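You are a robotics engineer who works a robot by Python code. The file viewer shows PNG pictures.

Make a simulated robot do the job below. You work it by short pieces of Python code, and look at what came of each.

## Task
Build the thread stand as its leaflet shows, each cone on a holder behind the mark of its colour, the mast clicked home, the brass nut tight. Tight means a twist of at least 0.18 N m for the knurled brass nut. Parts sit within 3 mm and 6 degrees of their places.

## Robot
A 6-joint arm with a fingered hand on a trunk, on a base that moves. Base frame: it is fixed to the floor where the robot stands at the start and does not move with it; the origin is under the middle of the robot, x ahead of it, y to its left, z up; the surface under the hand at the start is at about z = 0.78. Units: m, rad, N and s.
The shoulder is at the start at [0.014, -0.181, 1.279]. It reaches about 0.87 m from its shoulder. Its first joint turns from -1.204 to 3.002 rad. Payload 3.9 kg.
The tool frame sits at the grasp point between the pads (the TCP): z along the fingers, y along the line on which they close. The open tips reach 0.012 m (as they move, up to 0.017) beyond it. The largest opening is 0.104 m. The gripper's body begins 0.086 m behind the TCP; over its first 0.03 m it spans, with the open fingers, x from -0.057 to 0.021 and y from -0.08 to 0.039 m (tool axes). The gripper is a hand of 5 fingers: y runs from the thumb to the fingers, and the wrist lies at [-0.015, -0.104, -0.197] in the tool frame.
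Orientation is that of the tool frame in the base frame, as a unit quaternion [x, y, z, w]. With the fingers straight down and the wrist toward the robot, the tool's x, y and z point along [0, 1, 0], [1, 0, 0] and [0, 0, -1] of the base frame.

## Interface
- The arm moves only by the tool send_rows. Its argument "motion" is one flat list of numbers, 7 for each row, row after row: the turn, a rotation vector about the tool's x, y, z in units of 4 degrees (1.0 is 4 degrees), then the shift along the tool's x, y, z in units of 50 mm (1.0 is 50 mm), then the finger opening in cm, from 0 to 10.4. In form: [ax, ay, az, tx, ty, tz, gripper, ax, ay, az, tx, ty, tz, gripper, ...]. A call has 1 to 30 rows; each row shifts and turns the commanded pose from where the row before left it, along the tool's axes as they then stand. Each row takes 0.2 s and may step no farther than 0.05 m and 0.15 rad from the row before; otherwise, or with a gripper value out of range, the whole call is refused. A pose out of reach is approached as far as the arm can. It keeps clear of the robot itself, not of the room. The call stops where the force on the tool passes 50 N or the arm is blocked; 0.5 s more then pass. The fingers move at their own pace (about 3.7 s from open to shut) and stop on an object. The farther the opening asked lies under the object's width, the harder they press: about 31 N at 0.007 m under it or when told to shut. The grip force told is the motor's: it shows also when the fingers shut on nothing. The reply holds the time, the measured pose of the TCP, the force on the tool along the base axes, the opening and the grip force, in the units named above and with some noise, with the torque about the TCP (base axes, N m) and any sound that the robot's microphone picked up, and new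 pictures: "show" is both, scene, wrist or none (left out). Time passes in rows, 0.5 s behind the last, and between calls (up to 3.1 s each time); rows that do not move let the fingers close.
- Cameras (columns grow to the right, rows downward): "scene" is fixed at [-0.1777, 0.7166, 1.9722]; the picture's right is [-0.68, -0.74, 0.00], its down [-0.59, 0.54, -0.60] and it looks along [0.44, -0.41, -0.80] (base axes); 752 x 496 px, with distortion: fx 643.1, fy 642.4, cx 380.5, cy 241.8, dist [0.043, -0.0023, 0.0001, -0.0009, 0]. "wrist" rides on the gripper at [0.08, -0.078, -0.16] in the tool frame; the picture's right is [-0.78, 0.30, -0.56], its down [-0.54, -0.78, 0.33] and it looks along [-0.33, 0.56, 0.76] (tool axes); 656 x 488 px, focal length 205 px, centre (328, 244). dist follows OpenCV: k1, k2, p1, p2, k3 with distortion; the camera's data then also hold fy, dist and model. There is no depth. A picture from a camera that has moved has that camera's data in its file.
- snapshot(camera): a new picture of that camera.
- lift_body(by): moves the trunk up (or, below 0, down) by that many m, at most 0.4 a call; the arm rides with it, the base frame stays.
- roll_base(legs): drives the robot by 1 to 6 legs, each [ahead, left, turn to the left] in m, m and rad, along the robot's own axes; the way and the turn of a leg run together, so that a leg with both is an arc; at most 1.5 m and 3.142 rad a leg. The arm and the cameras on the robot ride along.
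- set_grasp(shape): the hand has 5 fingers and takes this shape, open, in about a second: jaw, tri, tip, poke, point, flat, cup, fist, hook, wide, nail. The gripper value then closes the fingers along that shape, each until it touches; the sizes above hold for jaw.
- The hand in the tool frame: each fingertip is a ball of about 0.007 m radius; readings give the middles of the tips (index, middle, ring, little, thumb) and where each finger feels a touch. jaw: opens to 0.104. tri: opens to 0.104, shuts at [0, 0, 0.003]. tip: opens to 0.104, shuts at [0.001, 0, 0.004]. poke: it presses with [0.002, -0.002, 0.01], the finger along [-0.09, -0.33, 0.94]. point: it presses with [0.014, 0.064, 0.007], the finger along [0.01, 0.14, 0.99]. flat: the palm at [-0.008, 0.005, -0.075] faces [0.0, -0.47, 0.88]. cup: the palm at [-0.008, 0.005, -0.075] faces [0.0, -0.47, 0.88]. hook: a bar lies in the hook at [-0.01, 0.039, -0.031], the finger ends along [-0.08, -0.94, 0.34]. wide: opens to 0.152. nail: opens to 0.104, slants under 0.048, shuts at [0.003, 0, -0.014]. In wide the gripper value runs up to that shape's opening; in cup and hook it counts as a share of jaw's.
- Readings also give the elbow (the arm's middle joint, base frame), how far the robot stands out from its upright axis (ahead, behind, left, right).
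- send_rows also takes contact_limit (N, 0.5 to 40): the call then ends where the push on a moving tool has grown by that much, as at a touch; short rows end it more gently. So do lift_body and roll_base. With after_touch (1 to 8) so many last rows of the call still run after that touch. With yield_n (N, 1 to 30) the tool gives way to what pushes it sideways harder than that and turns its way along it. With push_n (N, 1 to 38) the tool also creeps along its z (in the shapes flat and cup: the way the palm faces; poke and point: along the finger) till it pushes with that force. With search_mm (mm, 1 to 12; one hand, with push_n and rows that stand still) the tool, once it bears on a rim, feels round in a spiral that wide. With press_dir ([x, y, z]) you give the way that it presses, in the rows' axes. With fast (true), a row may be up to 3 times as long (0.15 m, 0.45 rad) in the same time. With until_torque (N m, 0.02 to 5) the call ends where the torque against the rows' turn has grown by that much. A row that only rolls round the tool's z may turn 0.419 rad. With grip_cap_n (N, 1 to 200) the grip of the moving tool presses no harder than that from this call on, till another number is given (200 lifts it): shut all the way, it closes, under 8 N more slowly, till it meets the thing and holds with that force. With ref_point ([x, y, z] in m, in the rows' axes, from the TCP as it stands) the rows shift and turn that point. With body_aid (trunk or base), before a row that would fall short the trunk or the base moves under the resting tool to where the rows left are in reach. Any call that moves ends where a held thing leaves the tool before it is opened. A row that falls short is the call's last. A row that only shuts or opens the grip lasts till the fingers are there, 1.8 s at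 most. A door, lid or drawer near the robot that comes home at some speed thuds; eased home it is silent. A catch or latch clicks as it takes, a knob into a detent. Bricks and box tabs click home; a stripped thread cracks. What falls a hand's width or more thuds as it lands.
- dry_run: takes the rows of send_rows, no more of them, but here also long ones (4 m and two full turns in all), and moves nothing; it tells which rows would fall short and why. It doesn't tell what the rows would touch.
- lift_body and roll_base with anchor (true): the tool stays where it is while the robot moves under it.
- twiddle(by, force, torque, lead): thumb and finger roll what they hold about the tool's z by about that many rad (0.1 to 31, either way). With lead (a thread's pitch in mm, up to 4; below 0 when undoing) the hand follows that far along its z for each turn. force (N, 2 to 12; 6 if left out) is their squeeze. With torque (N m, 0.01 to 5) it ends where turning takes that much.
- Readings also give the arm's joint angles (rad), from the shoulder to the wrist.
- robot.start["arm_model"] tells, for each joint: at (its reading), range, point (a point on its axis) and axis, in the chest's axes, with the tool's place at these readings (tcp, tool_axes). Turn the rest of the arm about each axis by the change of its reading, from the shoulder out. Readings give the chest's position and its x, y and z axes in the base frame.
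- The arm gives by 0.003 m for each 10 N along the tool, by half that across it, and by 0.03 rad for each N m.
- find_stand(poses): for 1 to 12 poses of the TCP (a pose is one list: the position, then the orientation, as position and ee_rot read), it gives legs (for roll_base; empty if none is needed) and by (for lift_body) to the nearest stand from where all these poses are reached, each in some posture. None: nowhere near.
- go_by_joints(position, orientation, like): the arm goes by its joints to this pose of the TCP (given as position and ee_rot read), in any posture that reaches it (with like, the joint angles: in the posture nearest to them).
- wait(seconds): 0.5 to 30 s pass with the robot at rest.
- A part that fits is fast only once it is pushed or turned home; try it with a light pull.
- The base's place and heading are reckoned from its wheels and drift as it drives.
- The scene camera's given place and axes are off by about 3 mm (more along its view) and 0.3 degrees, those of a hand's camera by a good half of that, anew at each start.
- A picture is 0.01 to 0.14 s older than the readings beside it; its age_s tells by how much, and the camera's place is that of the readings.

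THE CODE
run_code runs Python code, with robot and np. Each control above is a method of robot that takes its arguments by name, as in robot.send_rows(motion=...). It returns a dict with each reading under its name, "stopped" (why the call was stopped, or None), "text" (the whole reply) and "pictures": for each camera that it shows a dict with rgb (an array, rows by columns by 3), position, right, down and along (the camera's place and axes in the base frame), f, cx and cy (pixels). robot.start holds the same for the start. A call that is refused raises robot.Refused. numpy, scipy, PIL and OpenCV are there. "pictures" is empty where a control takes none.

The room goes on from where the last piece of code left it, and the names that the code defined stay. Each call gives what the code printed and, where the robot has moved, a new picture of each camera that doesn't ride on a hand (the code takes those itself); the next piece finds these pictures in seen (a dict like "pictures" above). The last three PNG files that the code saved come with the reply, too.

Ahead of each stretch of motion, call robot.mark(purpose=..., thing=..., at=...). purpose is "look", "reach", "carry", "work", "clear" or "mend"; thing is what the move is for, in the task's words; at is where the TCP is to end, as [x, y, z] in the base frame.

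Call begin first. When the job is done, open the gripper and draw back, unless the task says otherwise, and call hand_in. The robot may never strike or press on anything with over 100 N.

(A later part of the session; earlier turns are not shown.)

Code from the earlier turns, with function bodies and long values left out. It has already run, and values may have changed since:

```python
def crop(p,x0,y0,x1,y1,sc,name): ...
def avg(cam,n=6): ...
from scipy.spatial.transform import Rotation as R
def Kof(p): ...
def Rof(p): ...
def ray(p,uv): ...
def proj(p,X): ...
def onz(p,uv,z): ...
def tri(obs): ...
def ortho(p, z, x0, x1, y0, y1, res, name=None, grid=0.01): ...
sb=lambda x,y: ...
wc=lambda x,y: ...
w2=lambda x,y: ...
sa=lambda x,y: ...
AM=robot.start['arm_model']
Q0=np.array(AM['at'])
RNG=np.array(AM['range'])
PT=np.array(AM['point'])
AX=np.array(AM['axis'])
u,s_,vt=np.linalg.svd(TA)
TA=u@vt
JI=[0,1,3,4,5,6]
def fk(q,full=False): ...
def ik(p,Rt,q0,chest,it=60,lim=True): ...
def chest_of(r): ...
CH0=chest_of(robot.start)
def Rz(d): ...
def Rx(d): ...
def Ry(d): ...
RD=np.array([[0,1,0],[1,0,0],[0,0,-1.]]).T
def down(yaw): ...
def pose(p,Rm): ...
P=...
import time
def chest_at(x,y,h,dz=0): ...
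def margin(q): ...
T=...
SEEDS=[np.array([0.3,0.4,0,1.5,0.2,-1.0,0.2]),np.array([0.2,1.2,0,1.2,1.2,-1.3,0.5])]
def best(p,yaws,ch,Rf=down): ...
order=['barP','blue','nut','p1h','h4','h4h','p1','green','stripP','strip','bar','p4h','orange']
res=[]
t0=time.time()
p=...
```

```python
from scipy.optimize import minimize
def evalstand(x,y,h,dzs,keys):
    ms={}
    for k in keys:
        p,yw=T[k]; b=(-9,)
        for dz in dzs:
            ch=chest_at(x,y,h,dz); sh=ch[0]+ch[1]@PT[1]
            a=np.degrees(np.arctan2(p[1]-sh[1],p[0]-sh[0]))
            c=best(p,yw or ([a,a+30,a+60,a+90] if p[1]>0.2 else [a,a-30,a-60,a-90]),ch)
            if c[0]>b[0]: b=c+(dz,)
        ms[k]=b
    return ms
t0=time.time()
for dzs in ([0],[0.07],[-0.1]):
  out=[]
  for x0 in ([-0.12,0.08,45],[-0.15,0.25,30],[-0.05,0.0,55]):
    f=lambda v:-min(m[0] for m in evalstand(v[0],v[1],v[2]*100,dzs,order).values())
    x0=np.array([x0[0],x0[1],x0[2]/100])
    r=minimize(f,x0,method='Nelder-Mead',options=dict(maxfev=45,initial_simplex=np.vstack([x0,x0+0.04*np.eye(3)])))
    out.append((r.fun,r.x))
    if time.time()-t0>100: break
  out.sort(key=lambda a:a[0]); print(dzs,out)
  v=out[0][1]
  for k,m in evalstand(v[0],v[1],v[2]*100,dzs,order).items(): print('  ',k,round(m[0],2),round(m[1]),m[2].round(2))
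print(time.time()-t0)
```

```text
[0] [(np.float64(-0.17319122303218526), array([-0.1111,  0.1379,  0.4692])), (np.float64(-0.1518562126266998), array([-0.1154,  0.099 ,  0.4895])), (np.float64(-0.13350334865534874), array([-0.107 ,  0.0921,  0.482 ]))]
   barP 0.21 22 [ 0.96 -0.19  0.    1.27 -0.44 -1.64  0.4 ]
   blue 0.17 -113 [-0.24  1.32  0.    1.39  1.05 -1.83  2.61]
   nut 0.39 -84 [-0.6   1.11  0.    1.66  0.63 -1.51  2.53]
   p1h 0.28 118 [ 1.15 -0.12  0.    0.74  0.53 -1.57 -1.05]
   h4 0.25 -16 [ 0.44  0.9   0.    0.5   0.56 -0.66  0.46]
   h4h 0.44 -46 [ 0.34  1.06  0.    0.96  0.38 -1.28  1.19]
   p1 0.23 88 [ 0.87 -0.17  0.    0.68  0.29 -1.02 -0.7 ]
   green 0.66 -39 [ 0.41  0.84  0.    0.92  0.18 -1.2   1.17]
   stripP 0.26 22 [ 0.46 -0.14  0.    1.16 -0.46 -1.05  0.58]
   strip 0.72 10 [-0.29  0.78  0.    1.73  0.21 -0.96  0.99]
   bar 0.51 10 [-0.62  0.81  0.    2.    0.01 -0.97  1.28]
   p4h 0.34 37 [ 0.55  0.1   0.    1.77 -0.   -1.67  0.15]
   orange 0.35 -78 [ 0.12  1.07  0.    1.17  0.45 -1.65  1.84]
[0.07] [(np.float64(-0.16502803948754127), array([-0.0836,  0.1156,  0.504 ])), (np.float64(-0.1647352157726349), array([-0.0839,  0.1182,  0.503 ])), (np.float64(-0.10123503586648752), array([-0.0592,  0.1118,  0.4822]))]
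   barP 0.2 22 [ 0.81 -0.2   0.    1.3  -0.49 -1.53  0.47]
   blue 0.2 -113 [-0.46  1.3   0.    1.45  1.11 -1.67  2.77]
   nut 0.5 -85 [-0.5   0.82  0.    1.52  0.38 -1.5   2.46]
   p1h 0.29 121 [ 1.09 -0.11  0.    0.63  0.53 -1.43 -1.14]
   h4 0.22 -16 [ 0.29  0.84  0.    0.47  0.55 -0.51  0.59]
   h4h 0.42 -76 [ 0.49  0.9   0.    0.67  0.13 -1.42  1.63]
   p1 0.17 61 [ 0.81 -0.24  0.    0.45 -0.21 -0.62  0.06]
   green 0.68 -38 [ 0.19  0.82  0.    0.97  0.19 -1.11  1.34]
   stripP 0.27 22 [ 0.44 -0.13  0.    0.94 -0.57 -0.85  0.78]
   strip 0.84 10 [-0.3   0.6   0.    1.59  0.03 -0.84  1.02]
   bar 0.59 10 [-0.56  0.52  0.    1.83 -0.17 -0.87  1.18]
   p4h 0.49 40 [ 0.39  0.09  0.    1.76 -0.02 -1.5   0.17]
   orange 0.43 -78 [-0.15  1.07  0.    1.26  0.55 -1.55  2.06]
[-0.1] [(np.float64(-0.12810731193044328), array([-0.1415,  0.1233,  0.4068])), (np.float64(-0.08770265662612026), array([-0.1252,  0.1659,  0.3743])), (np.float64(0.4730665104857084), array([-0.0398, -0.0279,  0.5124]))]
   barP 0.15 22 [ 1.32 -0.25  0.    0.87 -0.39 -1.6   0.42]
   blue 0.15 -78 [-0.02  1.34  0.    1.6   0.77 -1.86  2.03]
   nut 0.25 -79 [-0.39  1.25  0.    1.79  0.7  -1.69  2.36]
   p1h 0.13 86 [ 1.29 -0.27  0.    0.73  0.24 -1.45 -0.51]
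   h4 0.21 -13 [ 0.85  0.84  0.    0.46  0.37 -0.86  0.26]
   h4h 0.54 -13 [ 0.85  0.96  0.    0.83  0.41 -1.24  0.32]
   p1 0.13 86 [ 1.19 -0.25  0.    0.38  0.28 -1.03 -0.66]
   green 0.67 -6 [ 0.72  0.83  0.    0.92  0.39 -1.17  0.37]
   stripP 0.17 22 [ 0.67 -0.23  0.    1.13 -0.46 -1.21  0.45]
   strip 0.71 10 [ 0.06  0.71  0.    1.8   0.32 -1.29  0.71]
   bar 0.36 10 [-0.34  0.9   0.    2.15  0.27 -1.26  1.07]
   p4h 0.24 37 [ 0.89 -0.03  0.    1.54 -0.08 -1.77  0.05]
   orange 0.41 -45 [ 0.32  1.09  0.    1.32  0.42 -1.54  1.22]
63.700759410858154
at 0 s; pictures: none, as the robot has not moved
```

```python
ST=(-0.11,0.14,47)
ch=chest_at(*ST)
rng=np.random.default_rng(0)
def allsol(p,Rm,ch,n=25):
    out=[]
    for i in range(n):
        sd=rng.uniform(RNG[:,0],RNG[:,1]); sd[0]=rng.uniform(-0.5,1.2); sd[1]=rng.uniform(0,1); sd[3]=1.3
        q,e=ik(p,Rm,sd,ch,it=40)
        if e<1e-3 and not any(np.abs(q-o).max()<0.05 for o in out): out.append(q)
    return out
for pickyaw in (9.5,189.5):
  for a in (0,20,40):
    sg=1 if pickyaw<100 else -1
    m=Rz(9.5)@np.array([0,-1,0.])
    Rp=down(pickyaw)@Ry(sg*a)
    mt=Rp.T@m
    print('pick',pickyaw,a,'m in tool',mt.round(2),[(round(margin(q),2),q.round(2)) for q in allsol([0.468,-0.01,0.80],Rp,ch)])
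    R0=R.from_rotvec(Rz(9.5)@np.array([-np.pi/2,0,0])).as_matrix()@Rp
    assert (R0@mt)[2]>0.99
    for k in range(4):
        Rf=Rz(12.5+90*k)@R0
        print('    place',k,'z',Rf[:,2].round(2),'y',Rf[:,1].round(2),[(round(margin(q),2),q.round(2)) for q in allsol([0.467,0.485,1.0],Rf,ch)])
```

```text
pick 9.5 0 m in tool [-1.  0.  0.] [(np.float64(0.02), array([-0.87,  1.63,  0.  ,  1.75, -2.84,  0.57, -1.27])), (np.float64(0.26), array([-0.9 ,  1.25,  0.  ,  1.81, -0.02, -0.63,  1.79])), (np.float64(0.04), array([-1.11,  1.5 ,  0.  ,  1.77, -0.21, -0.57,  2.26]))]
    place 0 z [ 0.37 -0.93 -0.  ] y [0.93 0.37 0.  ] []
    place 1 z [ 0.93  0.37 -0.  ] y [-0.37  0.93  0.  ] [(np.float64(0.49), array([ 0.26,  0.08,  0.  ,  1.4 , -1.77,  0.23,  0.29])), (np.float64(0.29), array([ 0.24, -0.11,  0.  ,  1.71,  0.46, -0.43, -2.1 ]))]
    place 2 z [-0.37  0.93 -0.  ] y [-0.93 -0.37  0.  ] []
    place 3 z [-0.93 -0.37 -0.  ] y [ 0.37 -0.93  0.  ] []
pick 9.5 20 m in tool [-0.94  0.   -0.34] []
    place 0 z [ 0.35 -0.87 -0.34] y [0.93 0.37 0.  ] []
    place 1 z [ 0.87  0.35 -0.34] y [-0.37  0.93  0.  ] [(np.float64(0.33), array([ 0.36,  0.23,  0.  ,  1.58, -2.53,  0.66,  1.42])), (np.float64(0.29), array([ 0.35, -0.11,  0.  ,  1.75,  0.23, -0.83, -1.67]))]
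    place 2 z [-0.35  0.87 -0.34] y [-0.93 -0.37  0.  ] []
    place 3 z [-0.87 -0.35 -0.34] y [ 0.37 -0.93  0.  ] []
pick 9.5 40 m in tool [-0.77  0.   -0.64] [(np.float64(0.19), array([-0.97,  1.28,  0.  ,  1.63,  1.31,  0.31,  0.87])), (np.float64(0.21), array([-0.84,  1.35,  0.  ,  1.3 , -2.65, -0.4 , -1.35]))]
    place 0 z [ 0.29 -0.71 -0.64] y [0.93 0.37 0.  ] [(np.float64(0.02), array([ 1.05, -0.23,  0.  ,  0.78,  2.01,  1.56, -2.98])), (np.float64(0.09), array([ 1.17, -0.31,  0.  ,  0.19, -1.17, -1.44,  0.63]))]
    place 1 z [ 0.71  0.29 -0.64] y [-0.37  0.93  0.  ] [(np.float64(0.35), array([ 0.51, -0.06,  0.  ,  1.69,  0.26, -1.2 , -1.41])), (np.float64(0.33), array([ 0.52,  0.26,  0.  ,  1.51, -2.53,  1.04,  1.66]))]
    place 2 z [-0.29  0.71 -0.64] y [-0.93 -0.37  0.  ] []
    place 3 z [-0.71 -0.29 -0.64] y [ 0.37 -0.93  0.  ] []
pick 189.5 0 m in tool [ 1. -0.  0.] [(np.float64(0.03), array([ 0.4 ,  0.86,  0.  ,  0.68, -2.33,  1.97, -0.  ]))]
    place 0 z [ 0.37 -0.93 -0.  ] y [-0.93 -0.37 -0.  ] []
    place 1 z [ 0.93  0.37 -0.  ] y [ 0.37 -0.93 -0.  ] [(np.float64(0.05), array([ 0.57, -0.35,  0.  ,  1.14,  1.32,  1.23, -0.16])), (np.float64(0.12), array([ 0.62, -0.28,  0.  ,  0.67, -1.88, -1.32, -2.86]))]
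    place 2 z [-0.37  0.93 -0.  ] y [ 0.93  0.37 -0.  ] [(np.float64(0.7), array([ 0.38,  0.3 ,  0.  ,  1.46,  1.45, -0.57,  0.47])), (np.float64(0.1), array([ 0.42,  0.25,  0.  ,  1.01, -1.15,  0.63,  2.91]))]
    place 3 z [-0.93 -0.37 -0.  ] y [-0.37  0.93 -0.  ] []
pick 189.5 20 m in tool [ 0.94 -0.   -0.34] [(np.float64(0.08), array([ 0.42,  0.91,  0.  ,  0.44, -2.11,  1.93, -0.33]))]
    place 0 z [ 0.35 -0.87 -0.34] y [-0.93 -0.37 -0.  ] []
    place 1 z [ 0.87  0.35 -0.34] y [ 0.37 -0.93 -0.  ] [(np.float64(0.06), array([ 0.58, -0.34,  0.  ,  1.34,  1.66,  1.33, -0.66])), (np.float64(0.06), array([ 0.63, -0.34,  0.  ,  0.87, -1.58, -1.32,  2.92]))]
    place 2 z [-0.35  0.87 -0.34] y [ 0.93  0.37 -0.  ] [(np.float64(0.64), array([ 0.41,  0.24,  0.  ,  1.58,  0.86, -0.81,  0.77])), (np.float64(0.13), array([ 0.44,  0.36,  0.  ,  1.19, -1.79,  0.68, -2.88]))]
    place 3 z [-0.87 -0.35 -0.34] y [-0.37  0.93 -0.  ] []
pick 189.5 40 m in tool [ 0.77 -0.   -0.64] []
    place 0 z [ 0.29 -0.71 -0.64] y [-0.93 -0.37 -0.  ] []
    place 1 z [ 0.71  0.29 -0.64] y [ 0.37 -0.93 -0.  ] [(np.float64(0.12), array([ 0.71, -0.28,  0.  ,  1.33,  1.93,  1.58, -1.  ])), (np.float64(0.05), array([ 0.75, -0.35,  0.  ,  0.88, -1.28, -1.49,  2.54]))]
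    place 2 z [-0.29  0.71 -0.64] y [ 0.93  0.37 -0.  ] [(np.float64(0.54), array([ 0.51,  0.14,  0.  ,  1.61,  0.48, -1.12,  0.77])), (np.float64(0.43), array([ 0.53,  0.39,  0.  ,  1.34, -2.31,  0.94, -2.58]))]
    place 3 z [-0.71 -0.29 -0.64] y [-0.37  0.93 -0.  ] []
at 0 s; pictures: none, as the robot has not moved
```

```python
# wrist-centre model (first three joints) for speed
pp,RR,pts,axs=fk(Q0,True)
print(pts, RR.T@(pts[4]-pp), RR.T@axs[5], RR.T@(pts[5]-pp))
pz=fk(np.zeros(7),True); print(pz[2],pz[3])
T2=dict(T)
T2['strip']=([0.517,0.02,0.80],[9.5]); T2['striph']=([0.517,0.02,0.86],[9.5]); T2['stripP']=([0.442,0.425,0.86],[22])
T2['mast']=([0.464,0.01,0.80],[9.5]); T2['masth']=([0.464,0.01,0.83],[9.5]); T2['bar']=([0.417,0.048,0.83],[9.5])
T2['blue']=([0.533,-0.185,0.90],None)
ph12=['blue','p1h','h4','p1','stripP','striph','orange']; ph3=['barP','nut','masth','bar']
def sc(v,same=False):
    a=evalstand(v[0],v[1],v[2]*100,[min(v[3],0.07)],ph12); a.update(evalstand(v[0],v[1],v[2]*100,[min(v[3],0.07) if same else 0.07],ph3)); return a
t0=time.time()
for same in (True,False):
    f=lambda v:-min(m[0] for m in sc(v,same).values())
    x0=np.array([-0.11,0.12,0.47,0.03])
    r=minimize(f,x0,method='Nelder-Mead',options=dict(maxfev=120,initial_simplex=np.vstack([x0,x0+0.025*np.eye(4)])))
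    print(same,r.fun,r.x)
    for k,m in sc(r.x,same).items(): print('  ',k,round(m[0],2),round(m[1]),m[2].round(2))
print(time.time()-t0)
```

```text
[[ 0.0388 -0.1079  0.0014]
 [ 0.0388 -0.1776  0.0016]
 [ 0.1988 -0.3281 -0.2478]
 [ 0.2753 -0.3157 -0.1822]
 [ 0.3981 -0.3249 -0.0058]
 [ 0.432  -0.3251 -0.0492]] [-0.0151 -0.1045 -0.1972] [-0.      0.6018  0.7987] [-0.0151 -0.0713 -0.1532]
[[ 0.0388 -0.1079  0.0014]
 [ 0.0388 -0.1776  0.0016]
 [ 0.069  -0.1785 -0.3294]
 [ 0.0392 -0.1787 -0.4264]
 [ 0.0394 -0.2411 -0.6323]
 [ 0.0395 -0.2413 -0.6874]] [[-0.0001 -1.      0.0029]
 [-1.      0.     -0.001 ]
 [-0.0001 -1.      0.0028]
 [ 0.0009 -0.0028 -1.    ]
 [-0.     -1.      0.0029]
 [ 0.0008 -0.0029 -1.    ]]
Traceback (most recent call last):
  File "code9", line 17, in <module>
    r=minimize(f,x0,method='Nelder-Mead',options=dict(maxfev=120,initial_simplex=np.vstack([x0,x0+0.025*np.eye(4)])))
  File "code9", line 15, in <lambda>
    f=lambda v:-min(m[0] for m in sc(v,same).values())
                                  ~~^^^^^^^^
  File "code9", line 12, in sc
    a=evalstand(v[0],v[1],v[2]*100,[min(v[3],0.07)],ph12); a.update(evalstand(v[0],v[1],v[2]*100,[min(v[3],0.07) if same else 0.07],ph3)); return a
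  File "code7", line 6, in evalstand
    p,yw=T[k]; b=(-9,)
         ~^^^
KeyError: 'striph'
at 0 s; pictures: none, as the robot has not moved
```

```python
T.update(T2)
t0=time.time()
for same in (True,False):
    f=lambda v:-min(m[0] for m in sc(v,same).values())
    x0=np.array([-0.11,0.12,0.47,0.03])
    r=minimize(f,x0,method='Nelder-Mead',options=dict(maxfev=120,initial_simplex=np.vstack([x0,x0+0.025*np.eye(4)])))
    print(same,r.fun,r.x)
    for k,m in sc(r.x,same).items(): print('  ',k,round(m[0],2),round(m[1]),m[2].round(2))
print(time.time()-t0)
```

```text
True -0.21091027316589897 [-0.112   0.1019  0.5219  0.0326]
   blue 0.21 -111 [-0.37  1.29  0.    1.38  1.07 -1.71  2.69]
   p1h 0.28 89 [ 0.96 -0.13  0.    0.97  0.26 -1.36 -0.55]
   h4 0.22 -14 [ 0.33  0.9   0.    0.47  0.61 -0.58  0.52]
   p1 0.21 59 [ 0.88 -0.19  0.    0.47 -0.17 -0.69  0.07]
   stripP 0.32 22 [ 0.49 -0.08  0.    1.2  -0.43 -1.14  0.62]
   striph 0.21 10 [-0.77  1.29  0.    1.8   0.2  -0.73  1.68]
   orange 0.35 -77 [-0.12  1.15  0.    1.24  0.62 -1.57  2.02]
   barP 0.28 22 [ 0.94 -0.12  0.    1.2  -0.42 -1.56  0.48]
   nut 0.47 -82 [-0.59  1.    0.    1.61  0.55 -1.5   2.53]
   masth 0.36 10 [-0.79  1.11  0.    1.87  0.03 -0.79  1.66]
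   bar 0.5 10 [-0.65  0.82  0.    2.   -0.02 -1.    1.39]
False -0.21091027316589897 [-0.112   0.1019  0.5219  0.0326]
   blue 0.21 -111 [-0.37  1.29  0.    1.38  1.07 -1.71  2.69]
   p1h 0.28 89 [ 0.96 -0.13  0.    0.97  0.26 -1.36 -0.55]
   h4 0.22 -14 [ 0.33  0.9   0.    0.47  0.61 -0.58  0.52]
   p1 0.21 59 [ 0.88 -0.19  0.    0.47 -0.17 -0.69  0.07]
   stripP 0.32 22 [ 0.49 -0.08  0.    1.2  -0.43 -1.14  0.62]
   striph 0.21 10 [-0.77  1.29  0.    1.8   0.2  -0.73  1.68]
   orange 0.35 -77 [-0.12  1.15  0.    1.24  0.62 -1.57  2.02]
   barP 0.28 22 [ 0.88 -0.12  0.    1.19 -0.42 -1.49  0.51]
   nut 0.53 -82 [-0.44  0.82  0.    1.45  0.38 -1.48  2.4 ]
   masth 0.54 10 [-0.61  0.85  0.    1.76  0.03 -0.78  1.36]
   bar 0.59 10 [-0.56  0.66  0.    1.88 -0.08 -0.93  1.25]
28.220853328704834
at 0 s; pictures: none, as the robot has not moved
```

```python
def mkrows(poses,grips):
    rows=[]
    for (p0,R0),(p1,R1),g in zip(poses[:-1],poses[1:],grips):
        rv=R.from_matrix(R0.T@R1).as_rotvec(); t=R0.T@(np.array(p1)-np.array(p0))
        rows+=list(np.degrees(rv)/4)+list(t/0.05)+[g]
    return [float(v) for v in rows]
ST=(-0.115,0.11,50)
def virt(p,Rm,dz=0): return (Rz(-ST[2])@(np.array(p)-[ST[0],ST[1],dz]),Rz(-ST[2])@Rm)
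cur=(np.array(robot.start['position']),R.from_quat(robot.start['ee_rot']).as_matrix())
def vdry(wps,dz=0):
    ps=[cur]+[virt(p,down(y) if np.isscalar(y) else y,dz) for p,y in wps]
    return robot.dry_run(motion=mkrows(ps,[10.4]*len(wps)))['text']
def chk(wps,ch,q=None,n=6,pr=True):
    q=Q0.copy() if q is None else np.array(q)
    ps=[(np.array(p),down(y) if np.isscalar(y) else y) for p,y in wps]
    for (p0,R0),(p1,R1) in zip(ps[:-1],ps[1:]):
        rv=R.from_matrix(R0.T@R1).as_rotvec(); em=0; mm=9; dq=0
        for t in np.linspace(0,1,n+1)[1:]:
            q2,e=ik(p0+t*(p1-p0),R0@R.from_rotvec(t*rv).as_matrix(),q,ch); dq=max(dq,np.abs(q2-q).max()); q=q2; em=max(em,e); mm=min(mm,margin(q))
        if pr: print(p1,'err %.4f marg %.2f dq %.2f'%(em,mm,dq),q.round(2))
    return q
st=([0.44,0.27,1.065],50)
for dz in (0,0.03):
  print('dz',dz)
  for wps in ([([0.517,0.02,0.87],9.5),([0.517,0.02,0.805],9.5),([0.50,0.1,0.87],12),([0.442,0.425,0.87],22),([0.442,0.425,0.81],22)],
    [([0.69,-0.16,0.95],-35),([0.69,-0.16,0.815],-35),([0.69,-0.16,0.95],-35),([0.47,0.356,0.9],22)],
    [([0.56,-0.05,0.95],-70),([0.533,-0.185,0.92],-100),([0.533,-0.185,0.875],-100),([0.54,-0.05,0.95],-70),([0.44,0.43,1.0],30)],
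    [([0.58,-0.05,0.95],-50),([0.616,-0.17,0.93],-70),([0.616,-0.17,0.875],-70),([0.58,-0.05,0.95],-50),([0.5,0.3,1.0],20),([0.38,0.578,1.0],75),([0.38,0.578,0.83],75)]):
    print(vdry(wps,dz)); chk([st]+wps,chest_at(*ST,dz))
```

```text
dz 0
would fall short: row 1, 2, 3 (row 1: the arm can't take that pose from this posture; short by 0.188 m and 0.401 rad; another posture of the arm reaches the last pose; with body_aid the robot looks for a place from which the rows are in reach)
fingertips at the last pose, as now bent (base frame): [[0.653, -0.246, 0.808], [0.646, -0.261, 0.807], [0.638, -0.276, 0.811], [0.629, -0.288, 0.83], [0.547, -0.196, 0.809]]
[0.517 0.02  0.87 ] err 0.0778 marg 0.32 dq 0.33 [-0.64  1.27  0.    1.92  0.43 -0.83  1.42]
[0.517 0.02  0.805] err 0.0415 marg 0.42 dq 0.20 [-0.48  0.98  0.    1.73  0.25 -0.83  1.22]
[0.5  0.1  0.87] err 0.0000 marg 0.58 dq 0.06 [-0.27  0.89  0.    1.94  0.28 -1.17  1.08]
[0.442 0.425 0.87 ] err 0.0001 marg 0.29 dq 0.28 [ 0.52 -0.12  0.    1.3  -0.43 -1.24  0.54]
[0.442 0.425 0.81 ] err 0.0000 marg 0.29 dq 0.03 [ 0.5  -0.1   0.    1.13 -0.45 -1.07  0.62]
would fall short: row 1, 2, 3, 4 (row 1: the arm can't take that pose from this posture; short by 0.389 m and 1.117 rad; another posture of the arm reaches the last pose; with body_aid the robot looks for a place from which the rows are in reach)
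fingertips at the last pose, as now bent (base frame): [[0.618, -0.311, 0.898], [0.611, -0.327, 0.897], [0.603, -0.342, 0.901], [0.594, -0.354, 0.92], [0.512, -0.262, 0.899]]
[ 0.69 -0.16  0.95] err 0.1177 marg 0.36 dq 0.57 [-0.04  1.25  0.    1.15  0.68 -1.13  1.28]
[ 0.69  -0.16   0.815] err 0.0001 marg 0.53 dq 0.17 [ 0.4   0.87  0.    0.56  0.27 -0.84  1.04]
[ 0.69 -0.16  0.95] err 0.0000 marg 0.69 dq 0.17 [-0.04  1.25  0.    1.15  0.68 -1.13  1.28]
[0.47  0.356 0.9  ] err 0.0984 marg 0.00 dq 0.48 [-1.15  2.57  0.    1.71  0.44 -0.47  2.78]
would fall short: row 2, 3, 4, 5 (row 2: the arm can't take that pose from this posture; short by 0.095 m and 0.349 rad; another posture of the arm reaches the last pose; with body_aid the robot looks for a place from which the rows are in reach)
fingertips at the last pose, as now bent (base frame): [[0.658, -0.233, 0.998], [0.653, -0.249, 0.997], [0.647, -0.265, 1.001], [0.64, -0.279, 1.02], [0.546, -0.199, 0.999]]
[ 0.56 -0.05  0.95] err 0.0000 marg 0.06 dq 0.37 [-0.    1.07  0.    1.67  0.51 -1.95  2.07]
[ 0.533 -0.185  0.92 ] err 0.0479 marg 0.07 dq 0.23 [-0.21  1.21  0.    1.52  0.92 -1.93  2.56]
[ 0.533 -0.185  0.875] err 0.0369 marg 0.17 dq 0.17 [-0.44  1.34  0.    1.47  1.02 -1.63  2.58]
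[ 0.54 -0.05  0.95] err 0.0021 marg 0.34 dq 0.11 [-0.52  1.64  0.    1.85  1.06 -1.55  2.53]
[0.44 0.43 1.  ] err 0.1707 marg 0.00 dq 0.30 [-0.95  2.57  0.    1.8   0.63 -0.35  2.64]
would fall short: row 1, 2, 3, 4 (row 1: the arm can't take that pose from this posture; short by 0.191 m and 0.89 rad; another posture of the arm reaches the last pose; with body_aid the robot looks for a place from which the rows are in reach)
fingertips at the last pose, as now bent (base frame): [[0.726, -0.048, 0.828], [0.734, -0.063, 0.827], [0.741, -0.078, 0.831], [0.746, -0.093, 0.85], [0.623, -0.103, 0.829]]
[ 0.58 -0.05  0.95] err 0.0214 marg 0.27 dq 0.50 [-0.36  1.42  0.    1.76  0.75 -1.51  2.06]
[ 0.616 -0.17   0.93 ] err 0.0078 marg 0.54 dq 0.12 [-0.31  1.36  0.    1.38  0.82 -1.47  2.04]
[ 0.616 -0.17   0.875] err 0.0001 marg 0.49 dq 0.09 [-0.04  1.07  0.    1.2   0.49 -1.5   1.86]
[ 0.58 -0.05  0.95] err 0.0019 marg 0.48 dq 0.13 [-0.36  1.42  0.    1.76  0.75 -1.51  2.06]
[0.5 0.3 1. ] err 0.0000 marg 0.02 dq 0.26 [-0.85  2.54  0.    1.9   0.7  -0.51  2.31]
[0.38  0.578 1.   ] err 0.4512 marg 0.00 dq 2.52 [-1.07  2.57  0.    1.8   2.73  0.48  0.45]
[0.38  0.578 0.83 ] err 0.4818 marg 0.00 dq 0.10 [-1.15  2.57  0.    1.59  2.78  0.67  0.28]
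dz 0.03
would fall short: row 1, 2 (row 1: the arm can't take that pose from this posture; short by 0.179 m and 0.349 rad; another posture of the arm reaches the last pose; with body_aid the robot looks for a place from which the rows are in reach)
fingertips at the last pose, as now bent (base frame): [[0.653, -0.246, 0.778], [0.646, -0.261, 0.777], [0.638, -0.276, 0.781], [0.629, -0.288, 0.8], [0.547, -0.196, 0.779]]
[0.517 0.02  0.87 ] err 0.0073 marg 0.37 dq 0.32 [-0.72  1.3   0.    1.82  0.25 -0.74  1.6 ]
[0.517 0.02  0.805] err 0.0001 marg 0.56 dq 0.20 [-0.39  0.85  0.    1.64  0.22 -0.81  1.1 ]
[0.5  0.1  0.87] err 0.0000 marg 0.66 dq 0.06 [-0.24  0.78  0.    1.86  0.22 -1.13  1.  ]
[0.442 0.425 0.87 ] err 0.0001 marg 0.29 dq 0.23 [ 0.51 -0.11  0.    1.22 -0.43 -1.16  0.57]
[0.442 0.425 0.81 ] err 0.0000 marg 0.29 dq 0.04 [ 0.5  -0.1   0.    1.02 -0.47 -0.97  0.67]
would fall short: row 1, 2, 3, 4 (row 1: the arm can't take that pose from this posture; short by 0.391 m and 1.117 rad; another posture of the arm reaches the last pose; with body_aid the robot looks for a place from which the rows are in reach)
fingertips at the last pose, as now bent (base frame): [[0.618, -0.311, 0.868], [0.611, -0.327, 0.867], [0.603, -0.342, 0.871], [0.594, -0.354, 0.89], [0.512, -0.262, 0.869]]
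[ 0.69 -0.16  0.95] err 0.0908 marg 0.12 dq 0.70 [-1.03  1.83  0.    1.17  1.23 -0.55  1.8 ]
[ 0.69  -0.16   0.815] err 0.3255 marg 0.00 dq 0.14 [-1.15  1.9   0.    1.11  1.01 -0.24  2.28]
[ 0.69 -0.16  0.95] err 0.2928 marg 0.00 dq 0.13 [-1.03  1.83  0.    1.17  1.23 -0.55  1.8 ]
[0.47  0.356 0.9  ] err 0.1140 marg 0.00 dq 0.36 [-1.15  2.57  0.    1.65  0.36 -0.47  2.87]
would fall short: row 2 (row 2: the arm can't take that pose from this posture; short by 0.048 m and 0.175 rad; another posture of the arm reaches the last pose; with body_aid the robot looks for a place from which the rows are in reach)
fingertips at the last pose, as now bent (base frame): [[0.658, -0.233, 0.968], [0.653, -0.249, 0.967], [0.647, -0.265, 0.971], [0.64, -0.279, 0.99], [0.546, -0.199, 0.969]]
[ 0.56 -0.05  0.95] err 0.0000 marg 0.09 dq 0.35 [ 0.02  0.97  0.    1.61  0.4  -1.91  2.02]
[ 0.533 -0.185  0.92 ] err 0.0035 marg 0.11 dq 0.20 [-0.6   1.51  0.    1.5   1.2  -1.51  2.65]
[ 0.533 -0.185  0.875] err 0.0001 marg 0.29 dq 0.17 [-0.24  1.12  0.    1.36  0.77 -1.72  2.45]
[ 0.54 -0.05  0.95] err 0.0001 marg 0.09 dq 0.10 [-0.1   1.05  0.    1.72  0.51 -1.91  2.14]
[0.44 0.43 1.  ] err 0.0000 marg 0.03 dq 0.38 [ 0.63 -0.11  0.    1.49 -0.32 -1.49  0.31]
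would fall short: row 1 (row 1: the arm can't take that pose from this posture; short by 0.171 m and 0.785 rad; another posture of the arm reaches the last pose; with body_aid the robot looks for a place from which the rows are in reach)
fingertips at the last pose, as now bent (base frame): [[0.726, -0.048, 0.798], [0.734, -0.063, 0.797], [0.741, -0.078, 0.801], [0.746, -0.093, 0.82], [0.623, -0.103, 0.799]]
[ 0.58 -0.05  0.95] err 0.0004 marg 0.34 dq 0.42 [-0.18  1.15  0.    1.68  0.51 -1.61  1.88]
[ 0.616 -0.17   0.93 ] err 0.0001 marg 0.43 dq 0.09 [-0.12  1.17  0.    1.28  0.6  -1.52  1.92]
[ 0.616 -0.17   0.875] err 0.0000 marg 0.49 dq 0.05 [ 0.04  0.98  0.    1.09  0.38 -1.45  1.81]
[ 0.58 -0.05  0.95] err 0.0000 marg 0.40 dq 0.14 [-0.18  1.15  0.    1.68  0.51 -1.61  1.88]
[0.5 0.3 1. ] err 0.0001 marg 0.31 dq 0.26 [ 0.48  0.22  0.    1.72 -0.08 -1.6   0.46]
[0.38  0.578 1.   ] err 0.0001 marg 0.20 dq 0.21 [ 0.91 -0.21  0.    1.04  0.06 -1.32 -0.31]
[0.38  0.578 0.83 ] err 0.0001 marg 0.20 dq 0.28 [ 0.99 -0.17  0.    0.32  0.16 -0.69 -0.42]
at 0 s; pictures: scene
```

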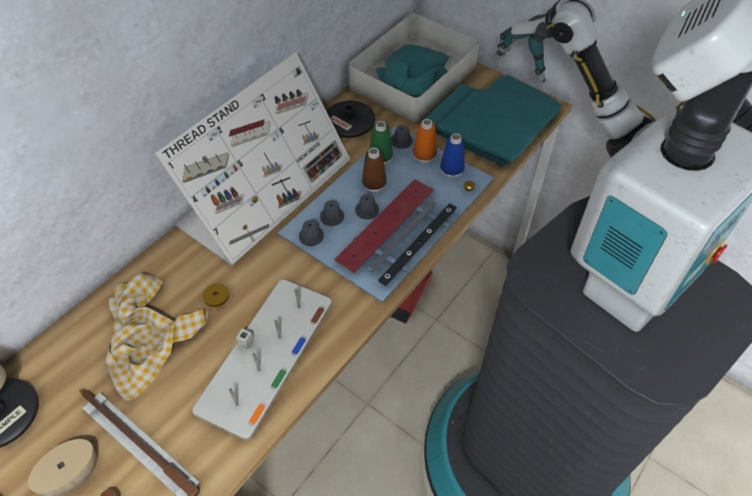

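```python
def comfort(q): return min(margin(q)+0.05,(q[3]-0.25)*0.7,abs(q[5]),(1.3-q[1])*0.7)
def best(p,yaws,ch,Rf=down):
    b=(-9,None,None)
    for yw in yaws:
        q,e=ik(p,Rf(yw),SEEDS[0],ch,it=20)
        m=comfort(q) if e<1e-3 else -0.2-e
        if m>b[0]: b=(m,yw,q)
    return b
TA_={'striph':([0.517,0.02,0.88],[9.5]),'masth':([0.464,0.01,0.87],[9.5]),'barh':([0.417,0.048,0.87],[9.5]),'p1':([0.38,0.578,0.83],[40,60,80]),'p1h':([0.38,0.578,1.0],[40,60,80]),'barP':([0.467,0.485,1.10],[22]),'stripP':([0.442,0.425,0.86],[22]),'h2':([0.619,0.139,0.815],[10])}
TB_={'h4':([0.692,-0.162,0.815],[-35]),'h4h':([0.692,-0.162,0.96],[-35]),'blueh':([0.533,-0.185,0.94],[-40,-70]),'orangeh':([0.616,-0.17,0.94],[-30,-60]),'p4':([0.47,0.356,0.83],[30,60]),'p3h':([0.44,0.43,1.0],[50,80])}
def ev(TT,v): 
    ch=chest_at(v[0],v[1],v[2]*100,min(v[3],0.06)); return {k:best(p,y,ch) for k,(p,y) in TT.items()}
for TT,x0 in ((TA_,[-0.1,0.25,0.35,0.02]),(TB_,[-0.1,0.15,0.25,0.02])):
    x0=np.array(x0)
    f=lambda v:-min(m[0] for m in ev(TT,v).values())+10*max(0,v[0]*0.986+v[1]*0.165-0.0)
    r=minimize(f,x0,method='Nelder-Mead',options=dict(maxfev=250,initial_simplex=np.vstack([x0,x0+0.04*np.eye(4)])))
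    print(r.fun,r.x)
    for k,m in ev(TT,r.x).items(): print('  ',k,round(m[0],2),round(m[1]),m[2].round(2))
for TT,v in ((TA_,[-0.12,0.3,0.32,0]),(TA_,[-0.12,0.2,0.40,0]),(TA_,[-0.12,0.2,0.40,0.05]),(TA_,[-0.1,0.4,0.2,0.0]),(TB_,[-0.06,0.15,0.25,0]),(TB_,[-0.06,0.1,0.32,0.04])):
    print(v,{k:(round(float(m[0]),2),round(float(m[2][1]),2)) for k,m in ev(TT,v).items()})
```

```text
-0.20084798980369628 [-0.1465  0.2273  0.3698  0.06  ]
   striph 0.28 10 [-0.15  0.9   0.    1.54  0.54 -0.82  0.63]
   masth 0.2 10 [-0.44  1.01  0.    1.69  0.42 -0.7   0.93]
   barh 0.25 10 [-0.51  0.94  0.    1.86  0.25 -0.81  1.05]
   p1 0.2 80 [ 0.84 -0.2   0.    0.54  0.31 -0.87 -0.78]
   p1h 0.2 80 [ 0.79 -0.25  0.    1.17  0.18 -1.43 -0.6 ]
   barP 0.24 22 [ 0.85 -0.21  0.    1.32 -0.36 -1.54  0.27]
   stripP 0.33 22 [ 0.44 -0.12  0.    1.21 -0.33 -1.03  0.36]
   h2 0.2 10 [ 0.69  0.44  0.    0.54  0.28 -0.63  0.13]
-0.1680172777196552 [-0.0882  0.1726  0.2964 -0.0656]
   h4 0.17 -35 [ 0.84  0.63  0.    0.5  -0.02 -0.92  0.75]
   h4h 0.4 -35 [ 0.87  0.73  0.    0.9   0.07 -1.35  0.67]
   blueh 0.17 -70 [ 0.15  1.06  0.    1.69  0.42 -1.89  1.68]
   orangeh 0.36 -60 [ 0.58  0.77  0.    1.26  0.04 -1.7   1.19]
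   p4 0.3 60 [ 0.52 -0.15  0.    1.51  0.16 -1.44 -0.47]
   p3h 0.17 80 [ 0.87 -0.28  0.    1.5   0.23 -1.85 -0.59]
[-0.12, 0.3, 0.32, 0] {'striph': (-0.04, 1.35), 'masth': (-0.35, 1.38), 'barh': (-0.31, 1.33), 'p1': (0.19, -0.26), 'p1h': (0.13, -0.33), 'barP': (0.19, -0.26), 'stripP': (0.3, -0.15), 'h2': (0.53, 0.54)}
[-0.12, 0.2, 0.4, 0] {'striph': (-0.23, 1.3), 'masth': (-0.3, 1.56), 'barh': (-0.27, 1.44), 'p1': (0.21, -0.24), 'p1h': (0.16, -0.29), 'barP': (0.21, -0.24), 'stripP': (0.28, -0.17), 'h2': (0.54, 0.53)}
[-0.12, 0.2, 0.4, 0.05] {'striph': (0.18, 1.04), 'masth': (0.06, 1.22), 'barh': (0.18, 1.04), 'p1': (0.23, -0.22), 'p1h': (0.17, -0.28), 'barP': (0.21, -0.24), 'stripP': (0.29, -0.16), 'h2': (0.48, 0.47)}
[-0.1, 0.4, 0.2, 0.0] {'striph': (0.22, 0.99), 'masth': (0.02, 1.27), 'barh': (-0.26, 1.27), 'p1': (0.1, -0.35), 'p1h': (-0.23, -0.4), 'barP': (0.09, -0.36), 'stripP': (0.25, -0.2), 'h2': (0.41, 0.46)}
[-0.06, 0.15, 0.25, 0] {'h4': (0.07, 0.47), 'h4h': (0.51, 0.58), 'blueh': (0.19, 1.02), 'orangeh': (0.43, 0.58), 'p4': (0.15, -0.3), 'p3h': (-0.24, -0.4)}
[-0.06, 0.1, 0.32, 0.04] {'h4': (0.13, 0.5), 'h4h': (0.46, 0.65), 'blueh': (0.19, 0.76), 'orangeh': (0.42, 0.63), 'p4': (0.21, -0.24), 'p3h': (0.07, -0.38)}
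at 0 s; pictures: none, as the robot has not moved
```

```python
LAST=robot.start
def show(r,keys=('time_s','position','force','moment','finger_gap','finger_force','joint angles','robot x, y, heading','trunk travel left (down, up)')):
    print('stopped:',r['stopped'],{k:r[k] for k in keys if k in r})
    ex={k:v for k,v in r.items() if k not in robot.start and k not in ('taken',)}
    if ex: print('  extra:',ex)
def leg_to(x,y,hdeg):
    x0,y0,h0=LAST['robot x, y, heading']
    th=np.radians(hdeg)-h0
    d=(Rz(-np.degrees(h0))@np.array([x-x0,y-y0,0]))[:2]
    if abs(th)>1e-4:
        M=np.array([[np.sin(th),-(1-np.cos(th))],[1-np.cos(th),np.sin(th)]])/th; d=np.linalg.solve(M,d)
    return [float(d[0]),float(d[1]),float(th)]
robot.mark(purpose='reach',thing='red strip',at=[0.517,0.02,0.805])
r=robot.lift_body(by=0.06); LAST=r; show(r)
W1=avg('wrist',4)
r=robot.roll_base(legs=[leg_to(-0.14,0.23,37)]); LAST=r; print(r['text'])
W2=avg('wrist',8); S2=avg('scene',6)
crop(W2,0,0,656,488,2,'a.png')
```

```text
stopped: None {'time_s': 1.3, 'position': [0.4791, -0.3178, 1.1233], 'force': [0.1, 0.1, -0.1], 'moment': [-0.01, 0.0, -0.01], 'finger_gap': 0.1039, 'finger_force': 0.0, 'joint angles': [0.457, 0.456, 0.0, 2.119, 0.469, -1.876, 0.243], 'robot x, y, heading': [-0.001, 0.0021, 0.001], 'trunk travel left (down, up)': [-0.442, 0.016]}
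time_s: 4.1
position: [0.4355, 0.2634, 1.1259]
ee_rot: [0.446, 0.895, 0.0, -0.001]
force: [-0.6, 0.0, 0.7]
moment: [0.02, 0.01, 0.01]
finger_gap: 0.1039
finger_force: 0.0
shape: jaw
fingertips: [[0.0058, 0.0582, 0.0031], [-0.0117, 0.0593, 0.004], [-0.028, 0.0591, -0.0004], [-0.0423, 0.057, -0.0194], [-0.0001, -0.0595, 0.0013]]
joint angles: [0.463, 0.457, 0.0, 2.119, 0.471, -1.88, 0.243]
elbow: [0.1937, 0.0676, 1.087]
trunk travel left (down, up): [-0.442, 0.015]
robot x, y, heading: [-0.1392, 0.2288, 0.648]
stands out: [0.555, 0.31, 0.284, 0.399]
chest position: [-0.1585, 0.2075, 1.3392]
chest axes: [[0.7977, 0.603, -0.0018], [-0.603, 0.7977, 0.0025], [0.0029, -0.0009, 1.0]]
at 4 s; pictures: scene, a.png
```

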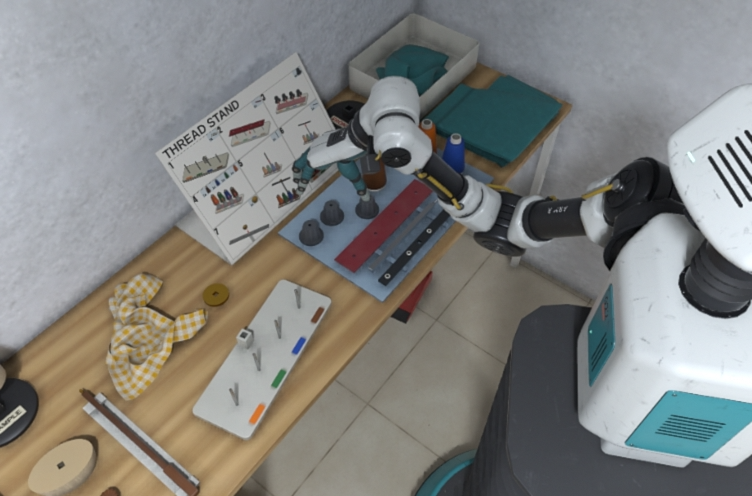

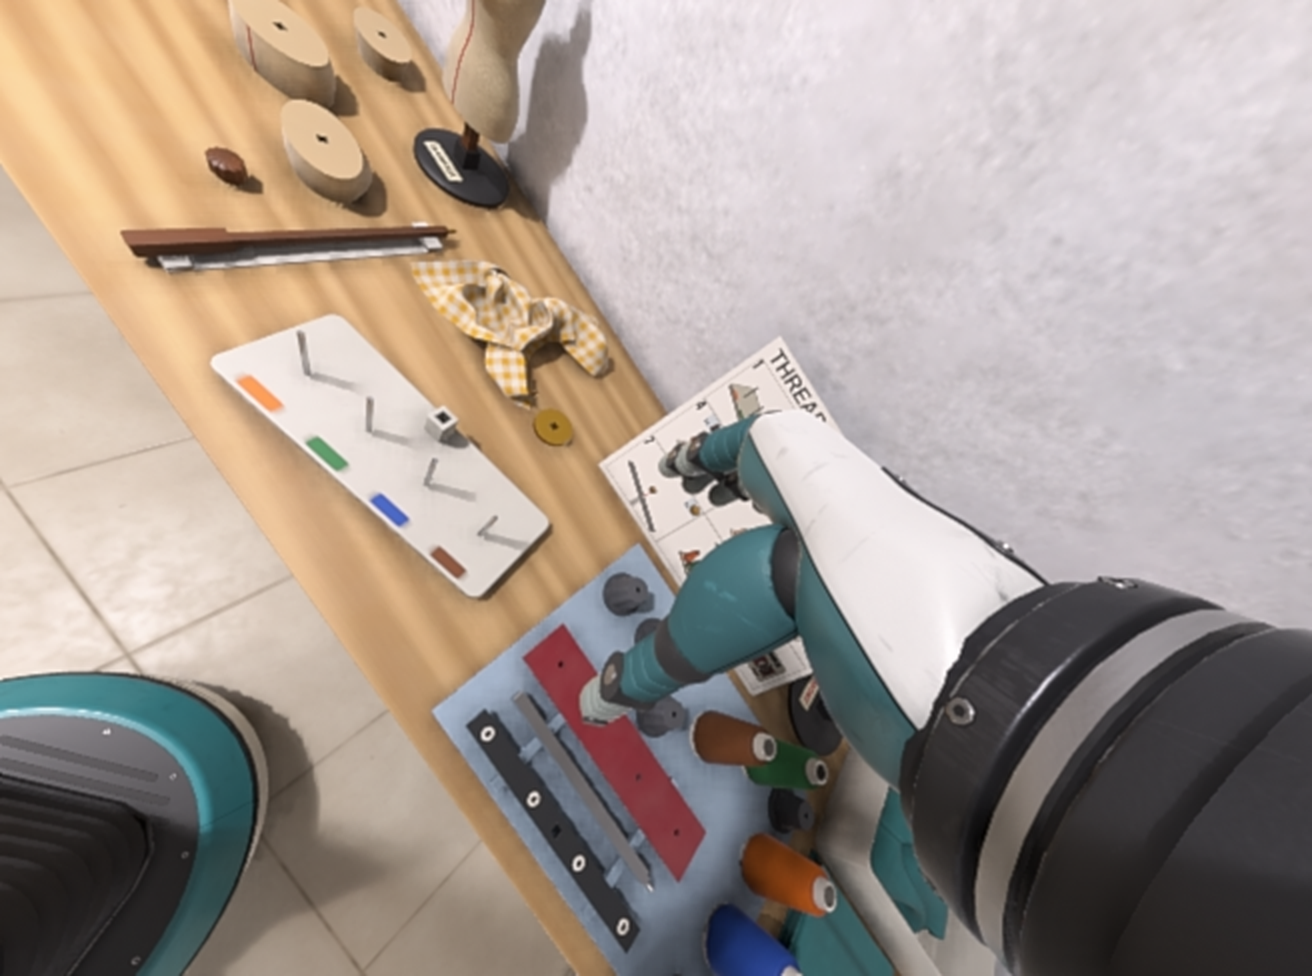

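```python
crop(W2,95,150,285,305,7,'a.png')
crop(W2,210,265,430,488,5,'b.png')
```

```text
at 4 s; pictures: a.png, b.png
```

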